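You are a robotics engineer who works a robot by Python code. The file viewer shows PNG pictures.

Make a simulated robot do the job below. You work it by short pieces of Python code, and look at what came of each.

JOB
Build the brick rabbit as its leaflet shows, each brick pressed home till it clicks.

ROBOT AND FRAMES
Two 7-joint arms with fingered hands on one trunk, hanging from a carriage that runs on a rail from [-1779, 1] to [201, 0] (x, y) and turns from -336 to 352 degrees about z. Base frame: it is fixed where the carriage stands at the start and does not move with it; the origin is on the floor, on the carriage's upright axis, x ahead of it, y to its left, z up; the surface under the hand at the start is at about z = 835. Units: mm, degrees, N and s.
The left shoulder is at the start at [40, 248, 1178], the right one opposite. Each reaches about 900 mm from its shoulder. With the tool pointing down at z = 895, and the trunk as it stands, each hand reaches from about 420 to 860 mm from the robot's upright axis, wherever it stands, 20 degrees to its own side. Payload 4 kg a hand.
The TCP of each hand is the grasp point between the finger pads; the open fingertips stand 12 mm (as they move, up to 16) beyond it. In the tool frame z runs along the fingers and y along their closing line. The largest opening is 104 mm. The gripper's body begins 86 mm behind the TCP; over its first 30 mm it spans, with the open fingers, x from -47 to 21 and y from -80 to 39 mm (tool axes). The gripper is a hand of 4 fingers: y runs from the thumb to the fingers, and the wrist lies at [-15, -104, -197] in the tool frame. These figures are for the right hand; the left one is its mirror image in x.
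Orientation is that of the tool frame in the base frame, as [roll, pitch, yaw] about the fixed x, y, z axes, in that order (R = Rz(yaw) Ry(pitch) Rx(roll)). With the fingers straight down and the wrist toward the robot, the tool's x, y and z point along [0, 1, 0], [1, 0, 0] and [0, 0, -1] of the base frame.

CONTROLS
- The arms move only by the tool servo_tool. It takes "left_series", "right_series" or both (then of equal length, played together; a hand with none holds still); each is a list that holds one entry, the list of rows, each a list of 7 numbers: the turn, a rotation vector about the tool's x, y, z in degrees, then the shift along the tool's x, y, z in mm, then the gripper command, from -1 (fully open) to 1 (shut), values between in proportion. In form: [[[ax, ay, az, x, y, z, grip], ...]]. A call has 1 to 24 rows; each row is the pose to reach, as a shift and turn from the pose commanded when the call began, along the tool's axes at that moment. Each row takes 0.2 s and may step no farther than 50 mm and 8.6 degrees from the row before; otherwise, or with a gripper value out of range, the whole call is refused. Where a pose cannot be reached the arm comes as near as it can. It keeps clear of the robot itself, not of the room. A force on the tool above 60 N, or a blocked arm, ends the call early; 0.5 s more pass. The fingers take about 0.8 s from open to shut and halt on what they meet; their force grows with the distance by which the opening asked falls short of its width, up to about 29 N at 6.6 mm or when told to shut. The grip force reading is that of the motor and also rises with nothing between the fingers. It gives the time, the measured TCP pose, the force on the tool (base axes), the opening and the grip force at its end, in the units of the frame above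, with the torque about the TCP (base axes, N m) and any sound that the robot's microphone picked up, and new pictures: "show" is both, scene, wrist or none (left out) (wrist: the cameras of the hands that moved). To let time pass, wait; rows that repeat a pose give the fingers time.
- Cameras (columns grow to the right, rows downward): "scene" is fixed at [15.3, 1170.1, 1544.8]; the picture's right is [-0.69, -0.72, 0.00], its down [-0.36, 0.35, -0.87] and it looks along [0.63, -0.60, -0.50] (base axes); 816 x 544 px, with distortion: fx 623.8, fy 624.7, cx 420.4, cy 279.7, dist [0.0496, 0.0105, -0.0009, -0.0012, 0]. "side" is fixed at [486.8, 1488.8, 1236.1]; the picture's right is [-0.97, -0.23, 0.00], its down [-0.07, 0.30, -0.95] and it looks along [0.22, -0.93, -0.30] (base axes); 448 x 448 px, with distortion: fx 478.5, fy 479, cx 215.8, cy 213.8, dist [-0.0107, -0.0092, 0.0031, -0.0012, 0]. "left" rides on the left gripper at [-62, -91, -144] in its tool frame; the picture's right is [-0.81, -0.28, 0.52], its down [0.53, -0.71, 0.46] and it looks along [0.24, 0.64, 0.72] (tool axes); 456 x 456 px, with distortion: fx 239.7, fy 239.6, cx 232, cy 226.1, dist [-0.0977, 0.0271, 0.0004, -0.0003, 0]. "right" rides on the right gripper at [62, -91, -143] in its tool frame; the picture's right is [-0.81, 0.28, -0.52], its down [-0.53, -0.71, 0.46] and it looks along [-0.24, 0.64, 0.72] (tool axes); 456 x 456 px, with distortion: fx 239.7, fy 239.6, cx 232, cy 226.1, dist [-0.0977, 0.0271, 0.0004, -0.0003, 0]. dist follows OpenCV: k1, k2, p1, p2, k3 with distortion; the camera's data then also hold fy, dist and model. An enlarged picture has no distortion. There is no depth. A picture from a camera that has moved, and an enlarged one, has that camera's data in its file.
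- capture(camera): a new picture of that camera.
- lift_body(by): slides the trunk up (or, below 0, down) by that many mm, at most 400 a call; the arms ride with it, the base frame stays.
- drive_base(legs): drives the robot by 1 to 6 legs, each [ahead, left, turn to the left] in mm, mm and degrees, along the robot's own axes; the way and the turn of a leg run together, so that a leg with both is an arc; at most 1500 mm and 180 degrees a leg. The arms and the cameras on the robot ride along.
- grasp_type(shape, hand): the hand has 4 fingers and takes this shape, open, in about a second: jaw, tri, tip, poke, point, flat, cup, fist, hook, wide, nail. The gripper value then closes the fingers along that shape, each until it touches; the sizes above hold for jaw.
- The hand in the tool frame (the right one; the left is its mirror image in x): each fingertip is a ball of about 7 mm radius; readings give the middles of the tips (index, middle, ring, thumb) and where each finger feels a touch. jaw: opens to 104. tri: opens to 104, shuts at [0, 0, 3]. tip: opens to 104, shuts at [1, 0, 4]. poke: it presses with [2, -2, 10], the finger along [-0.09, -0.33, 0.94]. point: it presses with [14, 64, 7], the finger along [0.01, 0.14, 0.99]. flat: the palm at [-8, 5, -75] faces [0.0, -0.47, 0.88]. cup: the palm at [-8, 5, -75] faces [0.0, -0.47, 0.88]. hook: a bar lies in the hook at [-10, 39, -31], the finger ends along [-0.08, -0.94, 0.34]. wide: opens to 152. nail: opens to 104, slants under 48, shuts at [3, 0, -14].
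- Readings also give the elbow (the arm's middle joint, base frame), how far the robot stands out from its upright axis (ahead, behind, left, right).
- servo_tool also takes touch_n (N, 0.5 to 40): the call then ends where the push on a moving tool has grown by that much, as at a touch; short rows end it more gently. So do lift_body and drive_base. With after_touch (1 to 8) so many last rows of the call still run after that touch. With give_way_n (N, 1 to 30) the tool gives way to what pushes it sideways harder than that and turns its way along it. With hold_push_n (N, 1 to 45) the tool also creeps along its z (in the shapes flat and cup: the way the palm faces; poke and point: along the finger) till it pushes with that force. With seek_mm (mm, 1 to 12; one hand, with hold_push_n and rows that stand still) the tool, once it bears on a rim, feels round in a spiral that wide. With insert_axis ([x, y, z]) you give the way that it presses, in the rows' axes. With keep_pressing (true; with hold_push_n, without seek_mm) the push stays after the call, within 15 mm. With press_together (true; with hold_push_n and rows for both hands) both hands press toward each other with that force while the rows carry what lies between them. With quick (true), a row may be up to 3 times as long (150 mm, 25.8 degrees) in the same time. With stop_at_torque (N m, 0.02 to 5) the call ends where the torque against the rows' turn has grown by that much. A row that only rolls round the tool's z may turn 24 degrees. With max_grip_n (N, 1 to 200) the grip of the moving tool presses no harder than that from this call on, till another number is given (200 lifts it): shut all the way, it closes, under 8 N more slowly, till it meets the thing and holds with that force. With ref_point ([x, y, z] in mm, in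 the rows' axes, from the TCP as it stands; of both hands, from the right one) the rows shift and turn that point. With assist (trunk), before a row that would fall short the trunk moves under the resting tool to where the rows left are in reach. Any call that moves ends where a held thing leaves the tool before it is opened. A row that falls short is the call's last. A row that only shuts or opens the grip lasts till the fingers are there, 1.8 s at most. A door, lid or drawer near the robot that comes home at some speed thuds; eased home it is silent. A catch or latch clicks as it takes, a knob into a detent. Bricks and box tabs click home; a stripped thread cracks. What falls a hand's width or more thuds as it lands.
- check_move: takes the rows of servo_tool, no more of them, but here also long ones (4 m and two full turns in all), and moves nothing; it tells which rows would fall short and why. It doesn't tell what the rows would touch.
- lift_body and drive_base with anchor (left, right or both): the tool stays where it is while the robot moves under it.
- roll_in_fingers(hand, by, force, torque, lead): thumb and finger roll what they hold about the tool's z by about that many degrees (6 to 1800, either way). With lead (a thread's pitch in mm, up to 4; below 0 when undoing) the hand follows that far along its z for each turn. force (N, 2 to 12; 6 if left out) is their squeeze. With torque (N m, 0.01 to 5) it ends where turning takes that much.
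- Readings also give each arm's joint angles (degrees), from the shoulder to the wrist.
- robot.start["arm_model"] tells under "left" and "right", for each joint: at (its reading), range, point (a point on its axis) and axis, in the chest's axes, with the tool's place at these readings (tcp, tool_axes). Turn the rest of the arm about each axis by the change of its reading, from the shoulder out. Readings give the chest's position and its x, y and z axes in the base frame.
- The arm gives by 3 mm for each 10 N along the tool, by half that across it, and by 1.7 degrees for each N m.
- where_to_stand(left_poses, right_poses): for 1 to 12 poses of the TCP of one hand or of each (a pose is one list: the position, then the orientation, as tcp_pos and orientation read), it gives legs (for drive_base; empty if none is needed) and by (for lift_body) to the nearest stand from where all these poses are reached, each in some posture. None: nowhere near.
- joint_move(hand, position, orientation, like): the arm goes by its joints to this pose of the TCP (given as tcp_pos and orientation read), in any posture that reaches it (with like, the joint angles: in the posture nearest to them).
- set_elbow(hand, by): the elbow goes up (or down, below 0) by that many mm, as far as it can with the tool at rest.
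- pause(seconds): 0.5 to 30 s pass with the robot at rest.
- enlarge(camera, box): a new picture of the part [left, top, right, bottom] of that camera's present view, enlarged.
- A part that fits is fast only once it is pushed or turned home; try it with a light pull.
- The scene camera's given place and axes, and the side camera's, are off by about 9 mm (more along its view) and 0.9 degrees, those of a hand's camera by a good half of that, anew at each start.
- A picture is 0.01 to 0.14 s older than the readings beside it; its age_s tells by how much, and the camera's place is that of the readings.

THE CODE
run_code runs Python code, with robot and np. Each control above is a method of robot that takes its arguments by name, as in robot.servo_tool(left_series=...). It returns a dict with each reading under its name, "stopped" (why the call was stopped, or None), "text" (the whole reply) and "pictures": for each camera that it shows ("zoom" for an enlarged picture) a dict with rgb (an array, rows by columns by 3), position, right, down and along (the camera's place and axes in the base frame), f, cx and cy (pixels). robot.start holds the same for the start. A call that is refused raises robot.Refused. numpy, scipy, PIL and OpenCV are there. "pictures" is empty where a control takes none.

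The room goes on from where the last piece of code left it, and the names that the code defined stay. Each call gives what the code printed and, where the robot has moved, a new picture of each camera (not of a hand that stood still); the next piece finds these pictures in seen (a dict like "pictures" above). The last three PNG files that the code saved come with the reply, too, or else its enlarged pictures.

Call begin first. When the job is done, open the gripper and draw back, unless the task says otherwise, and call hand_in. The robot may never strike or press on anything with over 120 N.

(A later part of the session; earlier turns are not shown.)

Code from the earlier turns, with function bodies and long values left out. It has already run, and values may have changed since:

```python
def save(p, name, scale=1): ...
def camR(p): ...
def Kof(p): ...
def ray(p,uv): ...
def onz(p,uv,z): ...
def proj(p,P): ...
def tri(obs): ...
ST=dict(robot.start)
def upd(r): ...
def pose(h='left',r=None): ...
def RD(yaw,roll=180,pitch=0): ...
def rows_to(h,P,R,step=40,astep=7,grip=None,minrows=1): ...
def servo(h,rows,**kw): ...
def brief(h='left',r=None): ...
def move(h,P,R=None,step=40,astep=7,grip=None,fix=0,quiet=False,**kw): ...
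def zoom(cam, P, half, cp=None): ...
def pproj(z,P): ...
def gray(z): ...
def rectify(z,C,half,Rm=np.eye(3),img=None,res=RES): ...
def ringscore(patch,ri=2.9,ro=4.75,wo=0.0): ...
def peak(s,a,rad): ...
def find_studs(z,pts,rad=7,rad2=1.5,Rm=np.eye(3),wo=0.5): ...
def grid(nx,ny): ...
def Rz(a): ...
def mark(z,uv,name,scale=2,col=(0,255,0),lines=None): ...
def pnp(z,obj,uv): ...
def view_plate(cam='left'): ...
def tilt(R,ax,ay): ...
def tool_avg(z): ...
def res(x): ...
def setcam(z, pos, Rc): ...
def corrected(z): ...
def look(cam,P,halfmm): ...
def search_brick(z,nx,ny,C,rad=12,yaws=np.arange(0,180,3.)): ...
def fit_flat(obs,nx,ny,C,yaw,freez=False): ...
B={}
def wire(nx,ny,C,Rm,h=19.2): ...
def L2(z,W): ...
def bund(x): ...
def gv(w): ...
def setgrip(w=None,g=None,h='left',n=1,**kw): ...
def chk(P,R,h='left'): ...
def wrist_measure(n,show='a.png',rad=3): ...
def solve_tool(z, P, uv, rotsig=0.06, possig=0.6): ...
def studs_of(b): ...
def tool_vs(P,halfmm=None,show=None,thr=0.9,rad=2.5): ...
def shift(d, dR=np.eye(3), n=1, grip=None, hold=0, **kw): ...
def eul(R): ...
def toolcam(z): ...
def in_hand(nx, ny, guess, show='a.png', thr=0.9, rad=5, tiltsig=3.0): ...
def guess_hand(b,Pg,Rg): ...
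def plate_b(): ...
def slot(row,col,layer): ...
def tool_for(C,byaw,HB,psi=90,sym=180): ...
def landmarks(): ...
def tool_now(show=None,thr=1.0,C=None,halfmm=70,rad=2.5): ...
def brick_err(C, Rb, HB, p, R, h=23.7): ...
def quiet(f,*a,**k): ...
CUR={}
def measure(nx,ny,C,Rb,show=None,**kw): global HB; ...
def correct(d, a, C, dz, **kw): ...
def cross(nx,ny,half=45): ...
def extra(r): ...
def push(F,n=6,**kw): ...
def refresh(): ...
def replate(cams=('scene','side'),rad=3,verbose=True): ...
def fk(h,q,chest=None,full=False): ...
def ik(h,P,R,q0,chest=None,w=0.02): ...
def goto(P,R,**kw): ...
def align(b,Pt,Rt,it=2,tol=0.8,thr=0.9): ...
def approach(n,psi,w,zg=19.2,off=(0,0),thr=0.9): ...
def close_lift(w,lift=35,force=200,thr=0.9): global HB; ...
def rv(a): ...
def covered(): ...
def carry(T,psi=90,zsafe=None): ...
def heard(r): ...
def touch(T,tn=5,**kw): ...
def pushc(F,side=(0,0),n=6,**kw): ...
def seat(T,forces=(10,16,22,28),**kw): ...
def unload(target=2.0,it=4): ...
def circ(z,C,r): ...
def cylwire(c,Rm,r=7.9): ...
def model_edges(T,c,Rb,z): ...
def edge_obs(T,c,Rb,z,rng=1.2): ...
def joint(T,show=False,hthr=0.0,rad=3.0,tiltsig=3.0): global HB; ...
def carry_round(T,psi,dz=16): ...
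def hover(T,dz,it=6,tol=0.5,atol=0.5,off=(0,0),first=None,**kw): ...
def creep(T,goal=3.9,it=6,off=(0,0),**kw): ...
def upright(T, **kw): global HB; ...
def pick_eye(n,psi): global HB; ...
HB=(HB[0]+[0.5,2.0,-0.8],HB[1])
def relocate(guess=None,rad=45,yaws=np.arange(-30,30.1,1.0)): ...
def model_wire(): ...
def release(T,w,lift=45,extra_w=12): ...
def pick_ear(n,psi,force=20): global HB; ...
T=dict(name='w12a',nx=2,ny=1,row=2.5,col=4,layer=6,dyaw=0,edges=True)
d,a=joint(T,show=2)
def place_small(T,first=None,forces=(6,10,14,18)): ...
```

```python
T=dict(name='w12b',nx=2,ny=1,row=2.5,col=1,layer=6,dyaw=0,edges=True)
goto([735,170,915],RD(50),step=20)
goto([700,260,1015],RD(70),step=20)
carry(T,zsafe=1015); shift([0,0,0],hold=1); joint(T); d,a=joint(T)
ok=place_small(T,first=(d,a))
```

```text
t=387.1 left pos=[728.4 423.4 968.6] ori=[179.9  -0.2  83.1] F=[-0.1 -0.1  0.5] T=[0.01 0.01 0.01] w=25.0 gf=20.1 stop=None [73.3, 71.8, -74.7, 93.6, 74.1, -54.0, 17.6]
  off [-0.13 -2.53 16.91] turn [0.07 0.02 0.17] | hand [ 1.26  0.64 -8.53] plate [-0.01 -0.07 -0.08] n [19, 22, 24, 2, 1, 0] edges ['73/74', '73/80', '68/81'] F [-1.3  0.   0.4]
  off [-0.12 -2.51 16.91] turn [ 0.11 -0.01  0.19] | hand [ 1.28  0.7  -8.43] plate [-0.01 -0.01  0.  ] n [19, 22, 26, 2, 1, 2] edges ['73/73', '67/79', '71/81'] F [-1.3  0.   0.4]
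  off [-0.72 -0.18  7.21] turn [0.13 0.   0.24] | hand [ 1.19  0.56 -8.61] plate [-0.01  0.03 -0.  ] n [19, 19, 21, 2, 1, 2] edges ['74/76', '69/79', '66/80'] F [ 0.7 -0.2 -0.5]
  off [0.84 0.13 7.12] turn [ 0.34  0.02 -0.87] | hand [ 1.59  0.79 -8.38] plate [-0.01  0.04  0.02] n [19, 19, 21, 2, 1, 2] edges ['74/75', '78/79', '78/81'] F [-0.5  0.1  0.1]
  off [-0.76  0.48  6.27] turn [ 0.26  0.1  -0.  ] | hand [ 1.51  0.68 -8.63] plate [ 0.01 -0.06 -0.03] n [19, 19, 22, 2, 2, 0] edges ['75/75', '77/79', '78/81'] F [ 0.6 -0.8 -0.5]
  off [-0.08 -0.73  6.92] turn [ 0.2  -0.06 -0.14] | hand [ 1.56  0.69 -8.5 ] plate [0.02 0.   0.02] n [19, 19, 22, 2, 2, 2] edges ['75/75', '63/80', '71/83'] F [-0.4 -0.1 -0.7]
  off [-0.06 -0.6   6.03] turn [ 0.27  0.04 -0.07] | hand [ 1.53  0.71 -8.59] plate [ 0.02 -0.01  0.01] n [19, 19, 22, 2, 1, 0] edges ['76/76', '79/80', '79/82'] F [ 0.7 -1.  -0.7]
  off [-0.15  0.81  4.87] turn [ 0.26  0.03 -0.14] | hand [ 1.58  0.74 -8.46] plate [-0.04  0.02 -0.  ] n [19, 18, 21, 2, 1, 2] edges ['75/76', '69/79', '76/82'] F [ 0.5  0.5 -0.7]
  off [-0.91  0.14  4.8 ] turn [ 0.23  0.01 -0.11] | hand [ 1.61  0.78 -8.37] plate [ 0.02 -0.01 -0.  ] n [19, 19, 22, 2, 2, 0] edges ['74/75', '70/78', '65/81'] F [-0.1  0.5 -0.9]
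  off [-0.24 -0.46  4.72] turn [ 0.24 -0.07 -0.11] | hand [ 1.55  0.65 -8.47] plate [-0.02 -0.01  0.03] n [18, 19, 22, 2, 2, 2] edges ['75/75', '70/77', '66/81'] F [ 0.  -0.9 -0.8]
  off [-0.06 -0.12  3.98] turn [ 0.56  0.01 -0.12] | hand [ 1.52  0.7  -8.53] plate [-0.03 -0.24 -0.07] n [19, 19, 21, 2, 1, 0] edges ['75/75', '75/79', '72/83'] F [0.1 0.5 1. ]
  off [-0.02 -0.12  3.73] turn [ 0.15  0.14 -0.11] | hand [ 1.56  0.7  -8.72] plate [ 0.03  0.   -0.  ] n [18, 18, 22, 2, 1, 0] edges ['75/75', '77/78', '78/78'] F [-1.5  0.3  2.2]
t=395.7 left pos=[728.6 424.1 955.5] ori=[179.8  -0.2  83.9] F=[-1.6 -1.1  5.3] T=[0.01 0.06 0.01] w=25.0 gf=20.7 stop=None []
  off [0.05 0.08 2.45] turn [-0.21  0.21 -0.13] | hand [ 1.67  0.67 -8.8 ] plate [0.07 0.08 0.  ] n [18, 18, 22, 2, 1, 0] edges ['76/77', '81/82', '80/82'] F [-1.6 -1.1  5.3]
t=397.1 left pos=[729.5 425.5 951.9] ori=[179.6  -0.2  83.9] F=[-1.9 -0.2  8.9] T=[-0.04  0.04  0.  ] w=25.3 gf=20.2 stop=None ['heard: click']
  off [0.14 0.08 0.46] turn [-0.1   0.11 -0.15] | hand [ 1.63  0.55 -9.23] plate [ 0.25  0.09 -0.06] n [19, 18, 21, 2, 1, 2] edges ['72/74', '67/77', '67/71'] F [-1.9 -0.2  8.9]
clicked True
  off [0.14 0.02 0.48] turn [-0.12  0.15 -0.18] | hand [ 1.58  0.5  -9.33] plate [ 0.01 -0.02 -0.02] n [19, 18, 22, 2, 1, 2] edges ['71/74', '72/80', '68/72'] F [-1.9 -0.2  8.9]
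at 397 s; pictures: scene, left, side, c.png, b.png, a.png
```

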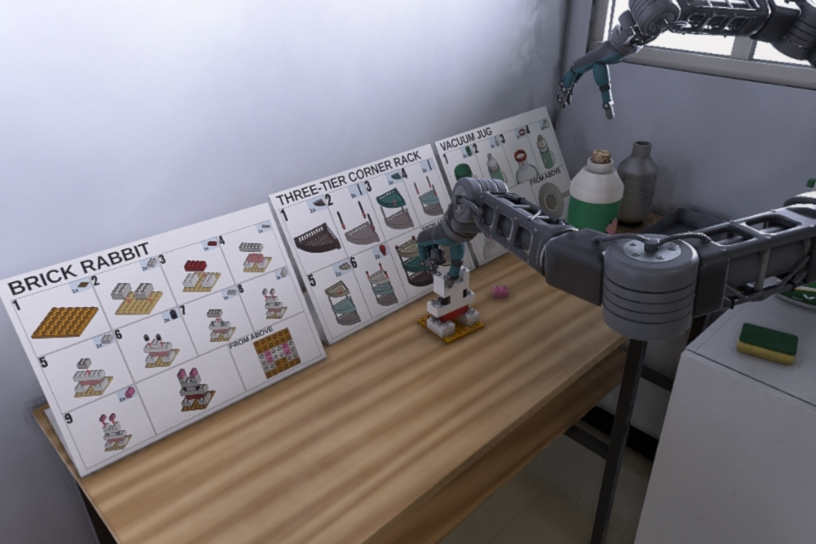

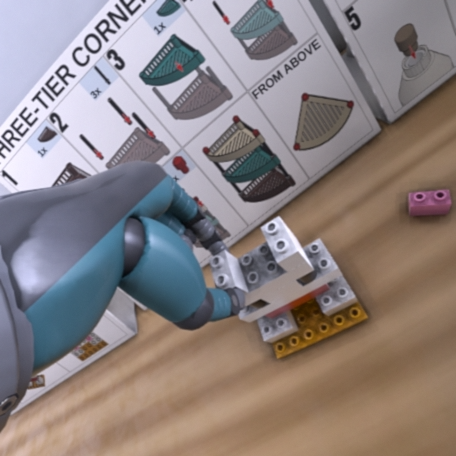

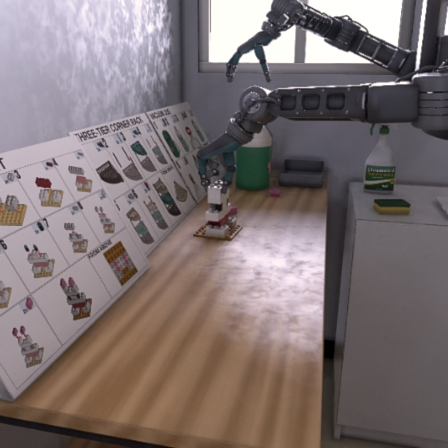

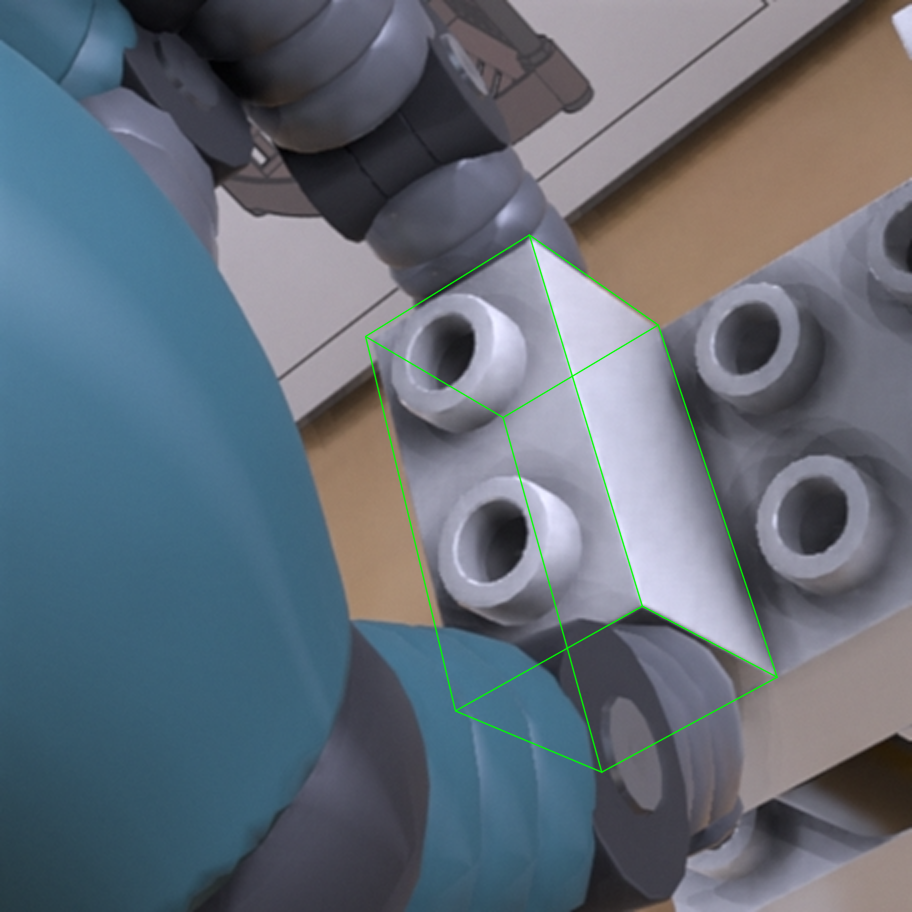

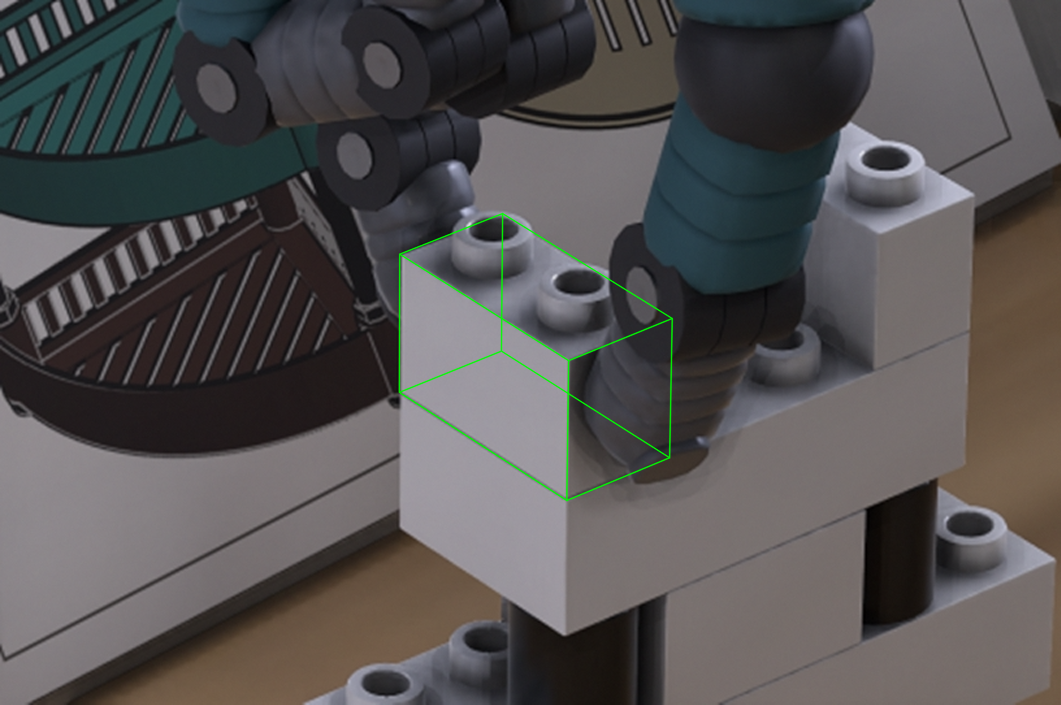

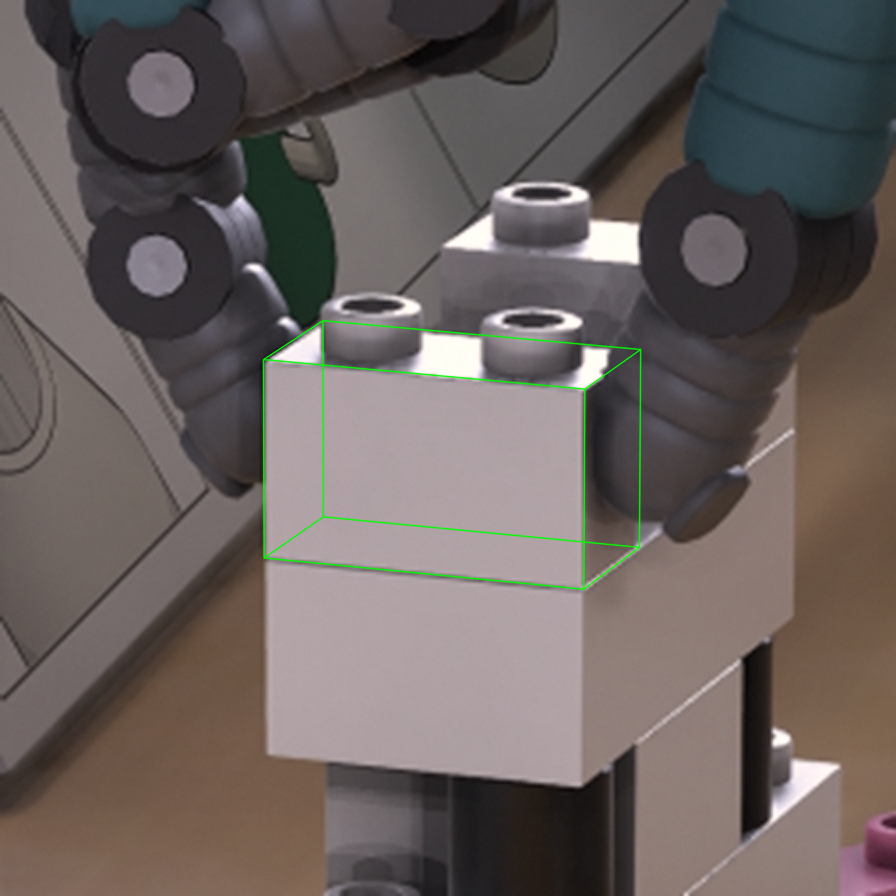

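```python
r=pushc(13,side=(-0.4,0)); joint(T)
obs=release(T,32)
goto([722,425,1012],pose()[1],step=20)
goto([700,270,1008],RD(95),step=20)
goto([715,250,935],RD(115),step=20,grip=gv(46)); print(ST['left_joint angles'],ST['left_elbow'],ST['right_elbow'])
pick_ear('pinka',B['pinka']['yaw']+90)
```

```text
t=398.5 left pos=[729.7 425.6 951.6] ori=[179.5  -0.1  83.9] F=[-2.7 -0.9 12.4] T=[-0.01  0.05 -0.01] w=25.6 gf=19.9 stop=None []
  off [0.08 0.09 0.41] turn [-0.11  0.17 -0.19] | hand [ 1.57  0.39 -9.6 ] plate [-0.    0.04 -0.  ] n [19, 17, 21, 2, 1, 2] edges ['75/76', '74/80', '75/75'] F [-2.7 -0.9 12.4]
  unload [-1.06 -0.5   9.26] []
  unload [-0.29  0.09  7.34] []
  unload [1.03 0.07 3.59] []
t=403.2 left pos=[726.3 425.3 950. ] ori=[179.8  -0.2  83.9] F=[-0.4  0.7 -0.3] T=[-0.01  0.02  0.02] w=44.0 gf=0.1 stop=None []
t=405.4 left pos=[728.8 425.  995.7] ori=[179.8  -0.2  83.8] F=[-0.4 -0.4  0.6] T=[-0.01  0.    0.03] w=43.8 gf=0.1 stop=None []
plate moved [-0.9   0.3   0.39] now [726.13 402.56 845.8 ] -6.37 n [22, 23] med 0.073
    w23a image residual mm (right, down) [array([ 0.  , -0.08]), array([-0.09, -0.11])]
    w23b image residual mm (right, down) [array([-0.02, -0.04]), array([-0.  ,  0.03])]
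    w26 image residual mm (right, down) [array([0.18, 0.11]), array([0.16, 0.01])]
    w24 image residual mm (right, down) [array([0.18, 0.12]), None]
    w12a image residual mm (right, down) [array([-0.09,  0.2 ]), array([0.15, 0.12])]
    w12b image residual mm (right, down) [array([-0.06,  0.25]), array([0.18, 0.12])]
[77.2, 51.3, -85.0, 104.7, 44.8, -80.4, 82.0] [387.2, 482.8, 1154.4] [447.8, -309.3, 1335.2]
  align err [-1.56  0.33 -1.7 ] [-0.03  0.29  0.14] n 2 e 0.06
  align err [-0.41 -0.38  0.14] [ 0.01 -0.54  0.06] n 2 e 0.21
  align err [ 0.09 -0.03  0.67] [-0.05  0.26  0.18] n 2 e 0.10
t=414.1 left pos=[726.1 246.9 851.4] ori=[179.8   0.1 139.5] F=[0.1 0.4 0.2] T=[ 0.   -0.03  0.  ] w=45.5 gf=0.0 stop=None
  align err [ 0.08 -0.36  0.49] [-0.11  0.17  0.11] n 2 e 0.02
joints [69.9, 40.0, -86.8, 92.0, 38.0, -90.0, 105.3] [411.3, 435.9, 1113.1]
t=416.2 left pos=[725.8 246.9 852.6] ori=[179.8   0.2 139.5] F=[ 0.3 -0.4  1.3] T=[-0.01 -0.05  0.  ] w=27.9 gf=5.9 stop=None
t=416.8 left pos=[725.6 246.9 852.4] ori=[179.8   0.1 139.5] F=[ 0.2  0.3 -0.3] T=[-0.02  0.01  0.01] w=27.1 gf=20.0 stop=None [[0.0, 16.4, 2.3], None, None, [0.1, -15.2, 3.2]]
t=418.1 left pos=[726.2 247.6 883.7] ori=[179.8   0.2 139.5] F=[ 0.3 -0.5 -0.3] T=[ 0.03  0.   -0.01] w=25.2 gf=19.7 stop=None []
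in hand c [ 1.3   2.19 -4.72] turn [ 0.36  0.   -0.49] sd [0.94 1.25 1.92 1.18 1.5  0.58] n 2 rms 0.00
at 418 s; pictures: scene, left, side, a.png
```

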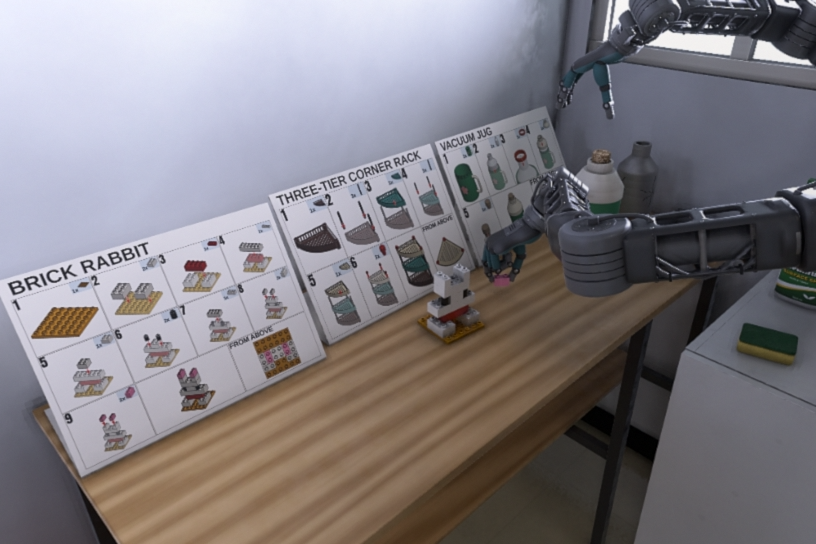

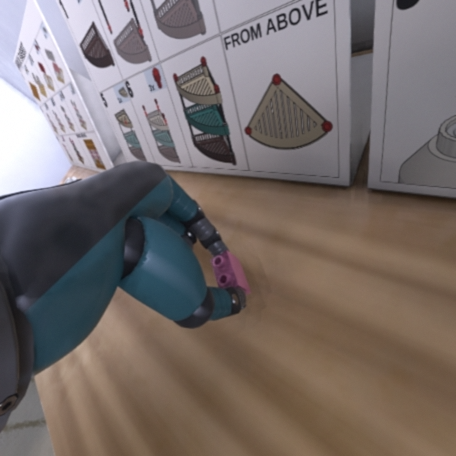

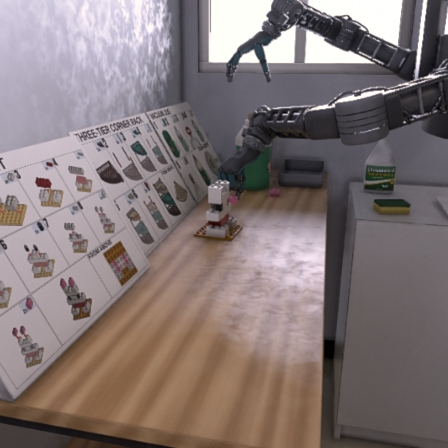

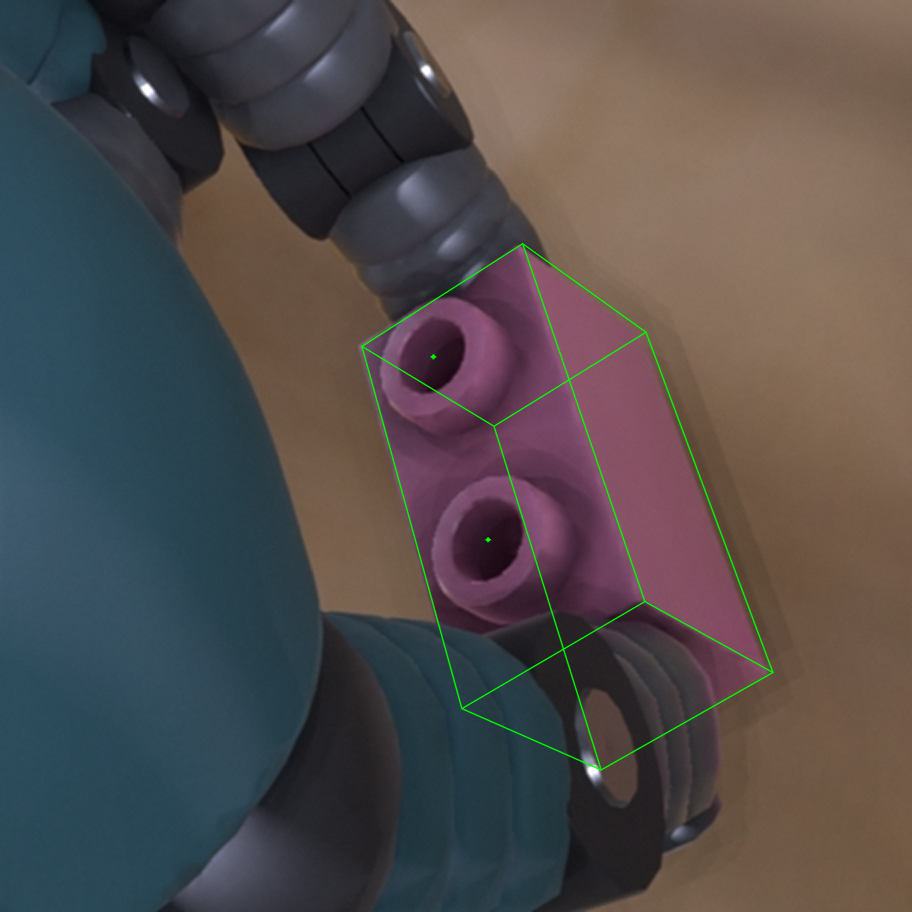

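```python
T=dict(name='pinka',nx=2,ny=1,row=2.5,col=4,layer=7,dyaw=0,edges=True)
HB=(HB[0]+[-0.7,-1.0,-1.7],HB[1])
goto([712,250,940],RD(110),step=20,astep=6)
goto([700,275,1020],RD(88),step=20,astep=6)
carry(T,zsafe=1020); shift([0,0,0],hold=1); joint(T); d,a=joint(T)
ok=place_small(T,first=(d,a))
```

```text
t=423.7 left pos=[721.8 378.5 989.7] ori=[179.2   0.1  82.8] F=[ 0.2  0.2 -0.2] T=[-0.02 -0.01  0.04] w=25.1 gf=19.9 stop=None [76.5, 71.0, -76.4, 99.8, 70.8, -56.4, 25.2]
  off [-0.75 -0.26 15.93] turn [ 0.17 -0.37  0.21] | hand [ 0.66  1.3  -6.63] plate [ 0.01 -0.01 -0.03] n [13, 23, 23, 2, 1, 2] edges ['79/82', '71/77', '74/77'] F [ 0.4  0.2 -0.6]
  off [-0.76 -0.25 15.96] turn [ 0.13 -0.42  0.21] | hand [ 0.64  1.29 -6.67] plate [ 0.02 -0.   -0.01] n [13, 23, 23, 2, 1, 2] edges ['79/79', '68/77', '78/79'] F [ 0.4  0.2 -0.6]
  off [ 0.45 -0.53  6.65] turn [ 0.22 -0.26  0.25] | hand [ 0.63  1.29 -6.72] plate [-0.04  0.04 -0.01] n [13, 21, 22, 2, 2, 2] edges ['79/80', '76/76', '77/80'] F [ 0.  -0.7 -0.1]
  off [ 0.43 -0.45  6.85] turn [ 0.18 -0.31  0.22] | hand [ 0.6   1.25 -6.83] plate [ 0.03 -0.02  0.01] n [13, 21, 22, 2, 2, 2] edges ['79/80', '78/78', '76/81'] F [-0.9 -0.7 -0.1]
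  off [-0.26  1.    5.68] turn [ 0.61 -0.3  -1.57] | hand [ 1.16  1.37 -6.74] plate [-0.04  0.02 -0.02] n [13, 21, 22, 2, 1, 0] edges ['76/80', '76/78', '78/79'] F [-0.2 -0.4  0.8]
  off [-0.24  1.06  5.77] turn [ 0.66 -0.33 -1.55] | hand [ 1.18  1.34 -6.71] plate [-0.  0.  0.] n [13, 21, 22, 2, 1, 0] edges ['76/77', '79/79', '75/79'] F [-0.9 -0.9 -0.7]
  off [0.52 0.42 5.79] turn [ 0.66 -0.29 -1.54] | hand [ 1.14  1.31 -6.82] plate [ 0.02 -0.01  0.01] n [13, 21, 20, 2, 1, 2] edges ['79/81', '79/79', '73/78'] F [-0.3  0.1 -0.4]
  off [-0.17 -0.43  4.35] turn [ 0.63 -0.3  -1.56] | hand [ 1.16  1.35 -6.73] plate [ 0.   -0.04  0.01] n [13, 21, 21, 2, 1, 2] edges ['78/78', '79/79', '72/73'] F [-0.4  0.2 -0.1]
  off [ 0.13 -0.32  3.8 ] turn [ 0.82 -0.33 -0.58] | hand [ 1.09  1.32 -6.93] plate [ 0.51  0.5  -0.62] n [13, 21, 21, 2, 1, 2] edges ['77/78', '78/79', '74/77'] F [-0.2 -0.7  2.3]
t=430.6 left pos=[722.  378.2 976.8] ori=[179.1   0.1  82.8] F=[-2.7 -0.5  5. ] T=[-0.05  0.   -0.01] w=25.4 gf=20.0 stop=None []
  off [ 0.3  -0.5   2.72] turn [ 0.86 -0.13 -0.2 ] | hand [ 0.15  0.27 -6.95] plate [ 0.08 -0.01  0.03] n [13, 21, 19, 2, 1, 2] edges ['46/60', '77/77', '71/74'] F [-2.7 -0.5  5. ]
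t=431.9 left pos=[724.1 377.8 973.1] ori=[179.    0.2  82.8] F=[-1.6  0.7 10.9] T=[ 0.03  0.07 -0.01] w=25.5 gf=19.8 stop=None ['heard: click']
  off [ 0.39 -0.46  0.09] turn [ 0.4   0.31 -0.06] | hand [ 0.98  1.06 -7.77] plate [-0.05  0.03 -0.05] n [13, 20, 21, 2, 1, 2] edges ['76/78', '73/78', '50/78'] F [-1.6  0.7 10.9]
clicked True
  off [ 0.32 -0.26  0.13] turn [ 0.3   0.32 -0.04] | hand [ 1.    1.11 -7.66] plate [ 0.03 -0.05  0.02] n [13, 21, 20, 2, 1, 2] edges ['74/78', '67/75', '52/79'] F [-1.6  0.7 10.9]
at 432 s; pictures: scene, left, side, c.png, b.png, a.png
```

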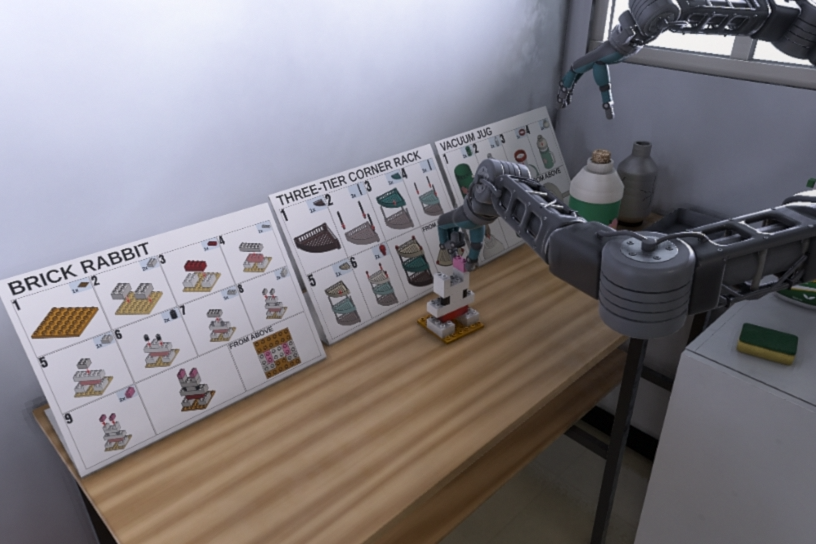

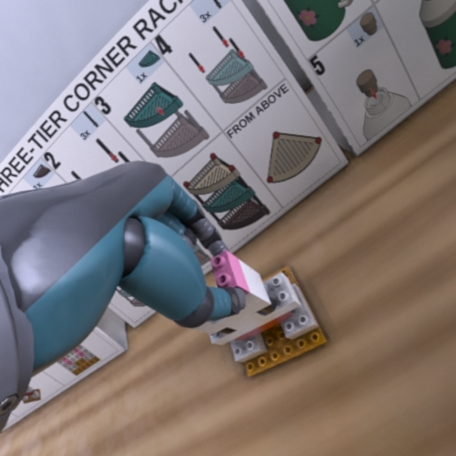

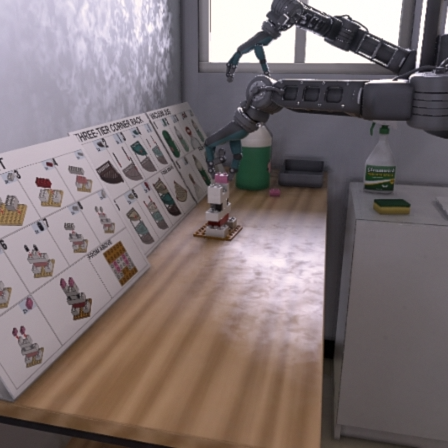

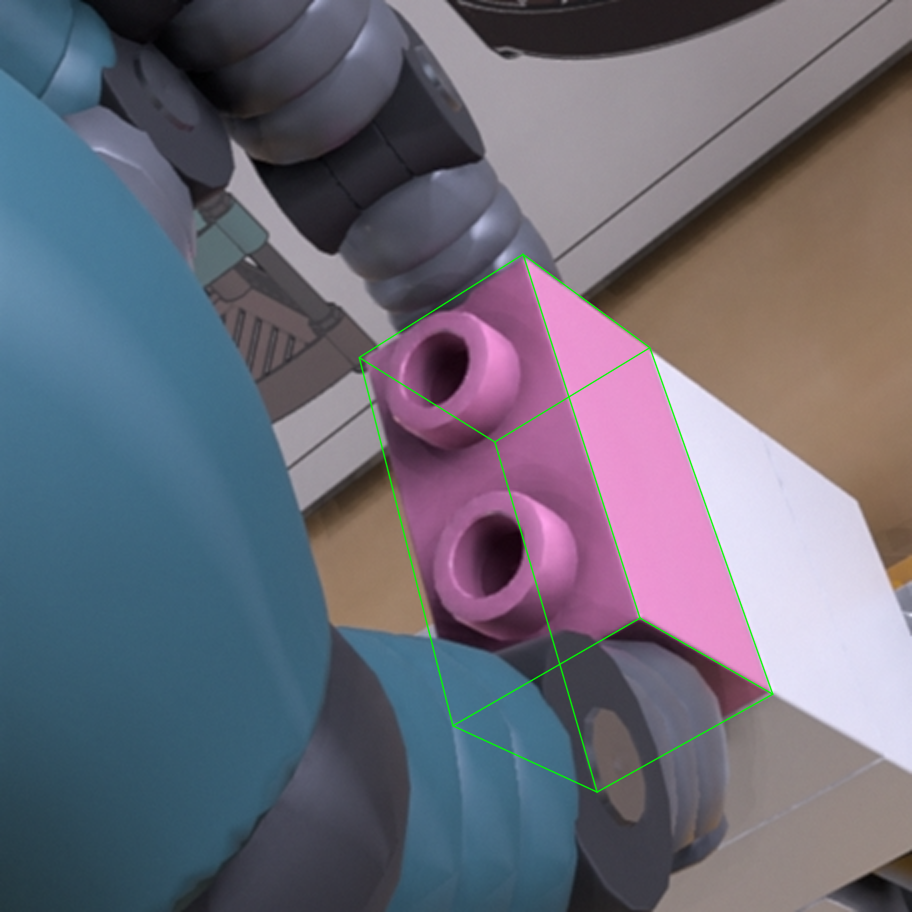

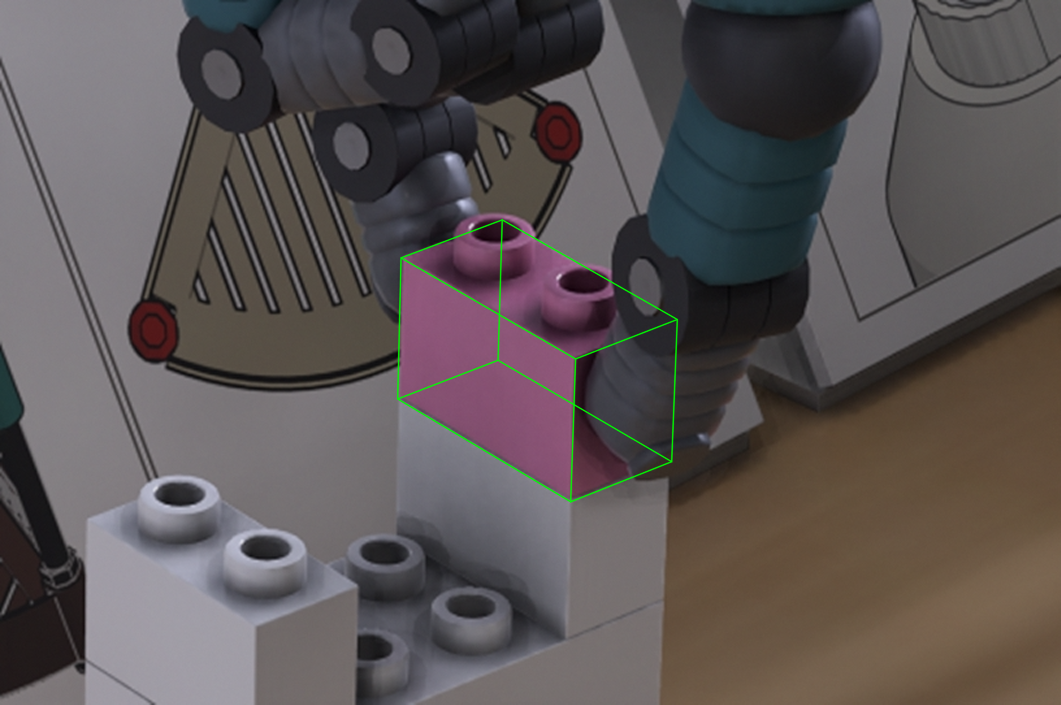

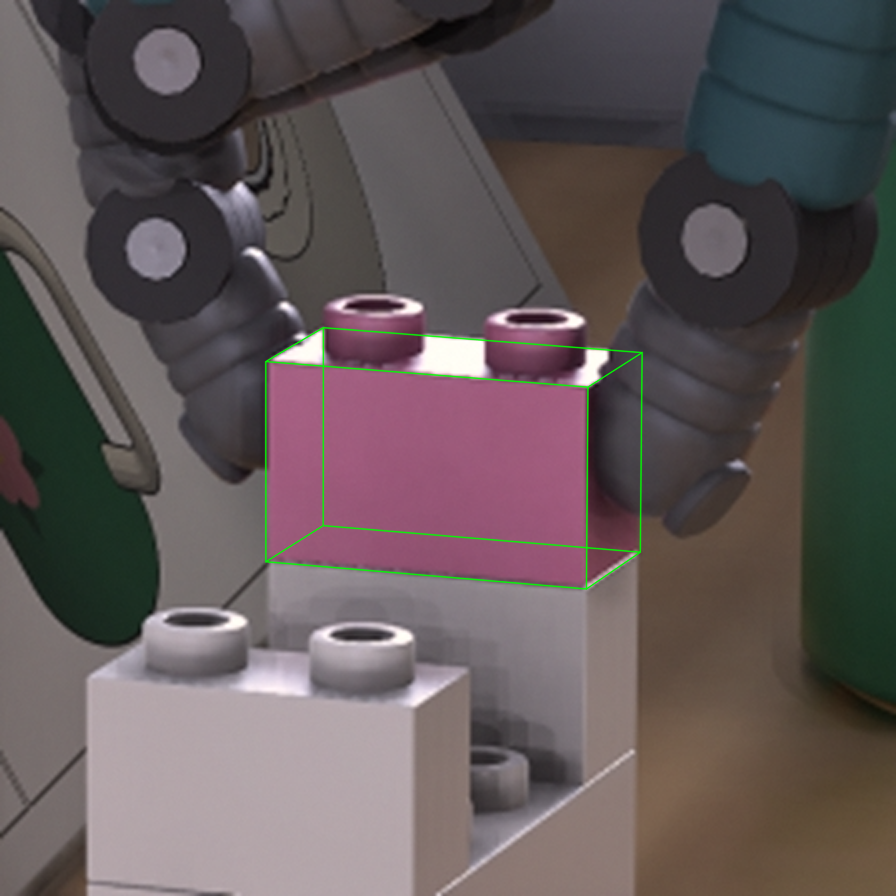

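```python
obs=release(T,32,lift=50)
goto([685,275,1022],RD(90),step=20)
goto([630,150,930],RD(100),step=20,grip=gv(46)); print(ST['left_joint angles'],ST['left_elbow'],ST['right_elbow'])
pick_ear('pinkb',B['pinkb']['yaw']+90)
```

```text
unload [-1.45  0.4   7.52] []
  unload [0.03 0.58 4.09] []
t=435.5 left pos=[722.  377.3 970.7] ori=[179.2   0.1  82.6] F=[-0.4  0.2  0.1] T=[-0.02 -0.03  0.  ] w=43.6 gf=0.0 stop=None []
t=438.0 left pos=[ 721.9  378.7 1021.2] ori=[179.2   0.1  82.6] F=[ 0.  -0.2 -0.1] T=[0.01 0.01 0.  ] w=43.5 gf=0.0 stop=None []
plate moved [-0.08 -0.08 -0.08] now [726.62 402.94 845.8 ] -7.12 n [23, 22] med 0.067
    w23a image residual mm (right, down) [array([ 0.01, -0.03]), array([-0.14, -0.11])]
    w23b image residual mm (right, down) [array([-0.02, -0.01]), array([-0.06,  0.03])]
    w26 image residual mm (right, down) [array([0.1 , 0.17]), array([0.03, 0.05])]
    w24 image residual mm (right, down) [array([0.18, 0.22]), None]
    w12b image residual mm (right, down) [array([-0.  ,  0.36]), array([0.17, 0.17])]
    pinka image residual mm (right, down) [array([0.01, 0.34]), array([0.2 , 0.18])]
[72.3, 48.7, -83.9, 121.7, 39.4, -85.2, 83.9] [387.0, 474.3, 1137.0] [452.4, -307.5, 1338.1]
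  align err [ 1.09 -2.25 -0.54] [ 0.07 -0.12 -0.1 ] n 2 e 0.12
  align err [-0.55 -0.95 -0.52] [ 0.11 -0.16 -0.07] n 2 e 0.11
  align err [-0.2  -0.05 -0.61] [ 0.09  0.57 -0.05] n 2 e 0.07
t=446.7 left pos=[629.   27.1 852.2] ori=[179.5   0.2 103.6] F=[ 0.5  0.3 -0.1] T=[-0.01  0.04  0.  ] w=45.6 gf=0.0 stop=None
  align err [ 0.87  0.01 -0.19] [0.11 0.52 0.02] n 2 e 0.14
  align err [-0.11  0.46 -0.42] [-0.24  0.25 -0.04] n 2 e 0.17
joints [67.0, 25.0, -90.0, 105.9, 30.3, -90.5, 96.1] [444.5, 356.7, 1082.9]
t=449.1 left pos=[630.   27.5 853.4] ori=[179.7  -0.3 103.6] F=[0.2 0.1 0.7] T=[-0.01 -0.03  0.04] w=29.7 gf=9.3 stop=None
t=449.8 left pos=[630.2  27.4 853.7] ori=[179.7  -0.2 103.6] F=[-0.5  1.2  0.9] T=[0.02 0.01 0.03] w=25.6 gf=19.7 stop=None [[-0.1, 16.4, 3.8], None, None, [-0.5, -15.4, 3.0]]
t=451.3 left pos=[628.4  27.1 881.2] ori=[179.8  -0.2 103.6] F=[ 0.   0.5 -0.3] T=[ 0.02 -0.02  0.01] w=25.2 gf=19.7 stop=None []
in hand c [ 1.18  2.42 -4.28] turn [ 0.98 -0.    1.02] sd [0.93 1.25 1.92 1.17 1.5  0.6 ] n 2 rms 0.01
at 451 s; pictures: scene, left, side, a.png
```

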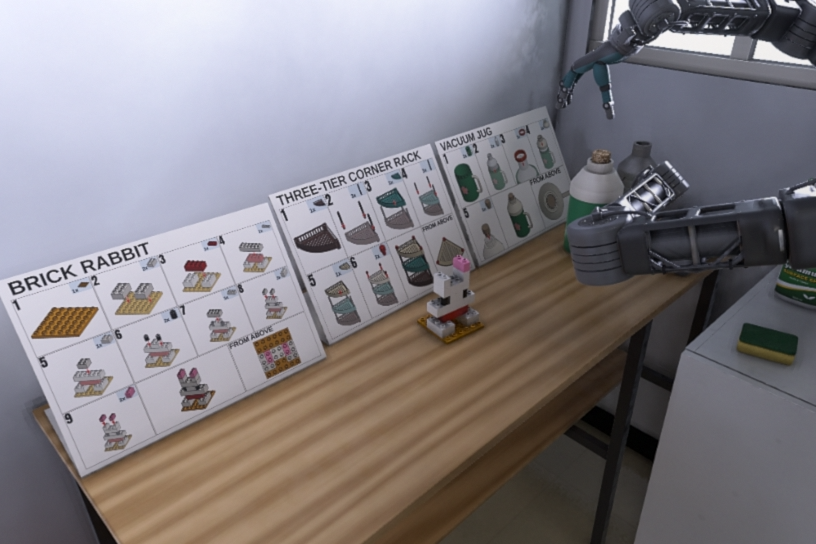

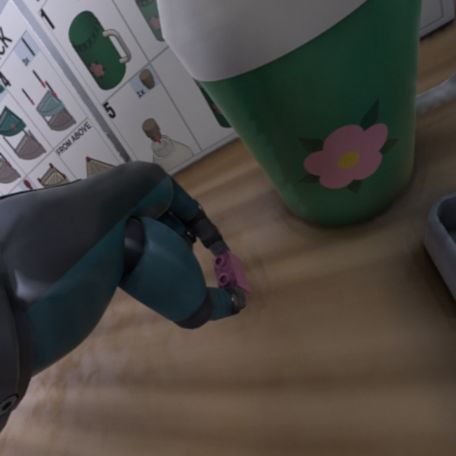

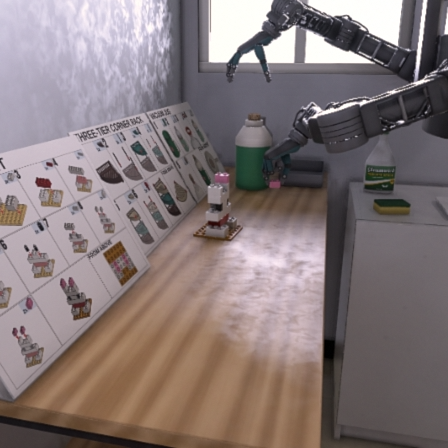

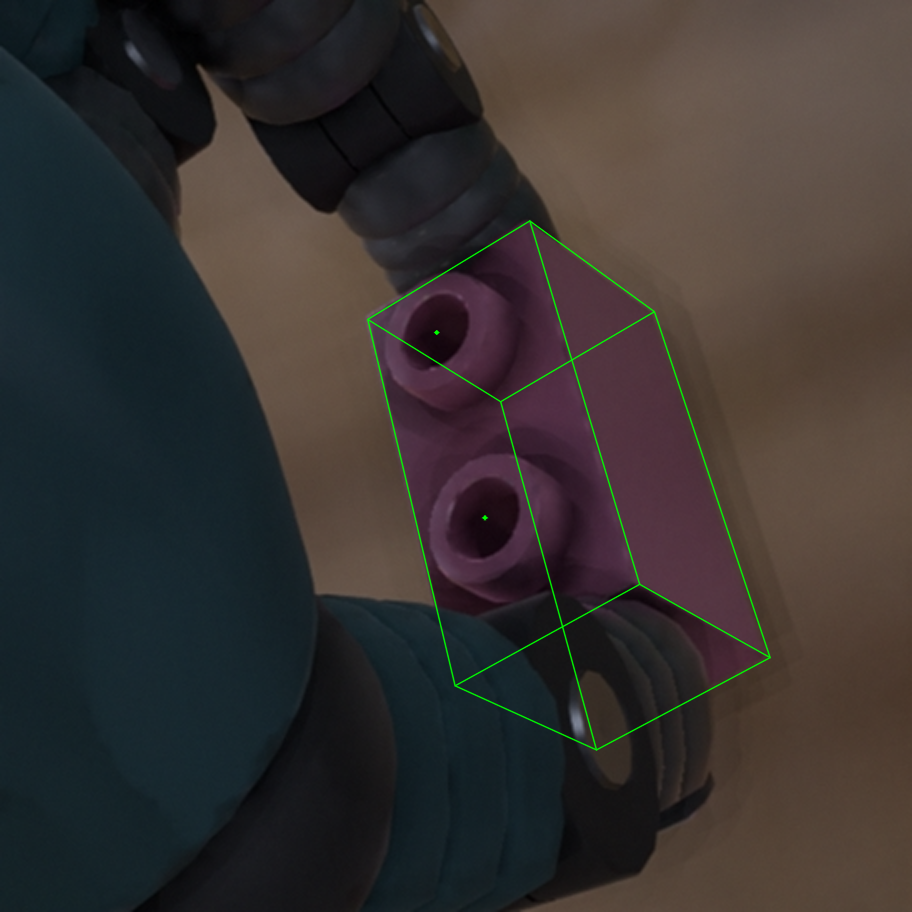

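```python
T=dict(name='pinkb',nx=2,ny=1,row=2.5,col=1,layer=7,dyaw=0,edges=True)
HB=(HB[0]+[-0.7,-1.0,-1.7],HB[1])
goto([630,150,930],RD(100),step=20,astep=6)
goto([680,275,1035],RD(88),step=20,astep=6)
carry(T,zsafe=1035); shift([0,0,0],hold=1); joint(T); d,a=joint(T)
ok=place_small(T,first=(d,a))
```

```text
t=458.8 left pos=[728.4 424.7 991.1] ori=[178.5  -0.2  84.2] F=[0.5 0.1 0.3] T=[-0.05  0.02  0.01] w=25.6 gf=20.1 stop=None [72.5, 72.6, -71.1, 94.8, 73.4, -55.7, 18.7]
  off [-0.36 -2.27 17.62] turn [-1.24  0.13  0.99] | hand [-0.62  1.15 -6.75] plate [ 0.02 -0.12 -0.05] n [18, 22, 21, 2, 2, 2] edges ['79/80', '72/77', '73/75'] F [ 0.1 -0.4 -0.1]
  off [-0.44 -2.21 17.61] turn [-1.25  0.06  0.95] | hand [-0.55  1.24 -6.6 ] plate [ 0.02 -0.01  0.01] n [18, 22, 20, 2, 2, 2] edges ['78/80', '65/78', '63/75'] F [ 0.1 -0.4 -0.1]
  off [-0.7  -0.23  6.55] turn [-0.64  0.48 -2.25] | hand [-0.81  1.27 -6.45] plate [-0.07  0.01 -0.03] n [18, 20, 19, 2, 1, 0] edges ['77/79', '67/79', '70/78'] F [-0.4  0.3 -0.3]
  off [-0.55 -1.    6.92] turn [-0.23  0.27 -1.67] | hand [-1.14  1.18 -6.59] plate [0.01 0.02 0.03] n [18, 20, 20, 2, 2, 0] edges ['76/77', '72/78', '73/78'] F [-0.4  0.7 -0.3]
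  off [ 0.17 -0.7   6.41] turn [-0.48  0.1   0.52] | hand [-1.54  1.03 -6.67] plate [0.   0.03 0.  ] n [18, 19, 18, 2, 2, 2] edges ['77/78', '69/79', '70/78'] F [0.5 0.4 0.7]
  off [ 0.08 -0.75  6.22] turn [-0.42  0.13  0.64] | hand [-1.58  0.93 -6.78] plate [ 0.    0.02 -0.03] n [18, 20, 20, 2, 2, 2] edges ['77/78', '78/79', '78/79'] F [-0.2  0.3  0.4]
  off [-0.29 -0.51  6.26] turn [-0.25  0.53  0.26] | hand [-1.65  0.9  -6.86] plate [-0.   -0.03 -0.  ] n [18, 20, 20, 2, 2, 0] edges ['77/77', '78/79', '76/78'] F [ 0.1 -0.4 -0.4]
  off [-0.66 -1.75  4.8 ] turn [-0.85  0.13  4.74] | hand [-2.74  0.48 -6.91] plate [-0.01  0.01  0.02] n [18, 18, 19, 2, 2, 2] edges ['77/78', '77/78', '76/78'] F [0.5 0.5 0.1]
  off [ 0.25 -0.39  4.75] turn [-0.82  0.13  3.67] | hand [-2.4   0.53 -6.84] plate [ 0.03 -0.01 -0.  ] n [18, 19, 20, 2, 2, 2] edges ['76/78', '75/78', '76/77'] F [0.9 1.3 0. ]
  off [0.59 0.06 4.43] turn [-1.65  0.23  2.89] | hand [-2.19  0.59 -6.96] plate [0.39 0.1  0.14] n [18, 19, 21, 2, 2, 2] edges ['77/79', '70/77', '73/79'] F [-0.2 -0.3  3.1]
  off [0.32 0.01 4.29] turn [-1.1  -0.03  2.81] | hand [-2.14  0.65 -6.93] plate [-0.   -0.01  0.01] n [18, 19, 21, 2, 2, 0] edges ['76/77', '75/77', '77/79'] F [ 0.  -0.9  2.1]
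  off [ 0.13 -0.06  4.03] turn [-0.71  0.06  1.41] | hand [-2.09  0.58 -7.19] plate [0.4  0.11 0.25] n [18, 19, 22, 2, 2, 0] edges ['76/81', '77/77', '77/77'] F [-2.4 -0.6  4.8]
  off [-0.06 -0.06  4.  ] turn [-0.1  -0.33  1.04] | hand [-2.06  0.72 -6.94] plate [0.02 0.   0.07] n [18, 19, 22, 2, 2, 0] edges ['77/79', '76/77', '78/79'] F [ 0.4 -0.1  3.2]
  off [-0.01 -0.02  3.49] turn [-1.94 -0.14  1.06] | hand [-1.83  0.66 -7.06] plate [-0.01 -0.02  0.  ] n [18, 19, 19, 2, 2, 0] edges ['75/79', '77/78', '73/76'] F [-1.   0.1  4.6]
t=469.1 left pos=[728.9 429.6 976.6] ori=[178.5  -2.   85.5] F=[-0.6  0.1  5.2] T=[ 0.    0.03 -0.04] w=26.8 gf=19.9 stop=None []
  off [ 0.04 -0.04  2.86] turn [-3.2  -0.09  0.92] | hand [-1.66  0.6  -7.13] plate [ 0.02 -0.01 -0.02] n [18, 19, 20, 2, 2, 2] edges ['77/80', '77/78', '73/75'] F [-0.6  0.1  5.2]
t=470.5 left pos=[729.7 429.7 975.1] ori=[178.5  -2.   85.6] F=[-3.8 -1.4  9.8] T=[-0.04  0.09 -0.04] w=27.0 gf=19.3 stop=None ['heard: click']
  off [0.07 0.08 0.35] turn [-0.11  0.14  0.88] | hand [-2.24  0.6  -7.51] plate [0.02 0.11 0.04] n [18, 19, 22, 2, 1, 0] edges ['76/77', '71/78', '55/61'] F [-3.8 -1.4  9.8]
clicked True
  off [0.07 0.07 0.38] turn [-0.12  0.07  0.86] | hand [-2.25  0.6  -7.55] plate [0.   0.01 0.01] n [18, 19, 22, 2, 2, 0] edges ['77/77', '71/78', '54/58'] F [-3.8 -1.4  9.8]
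at 471 s; pictures: scene, left, side, c.png, b.png, a.png
```

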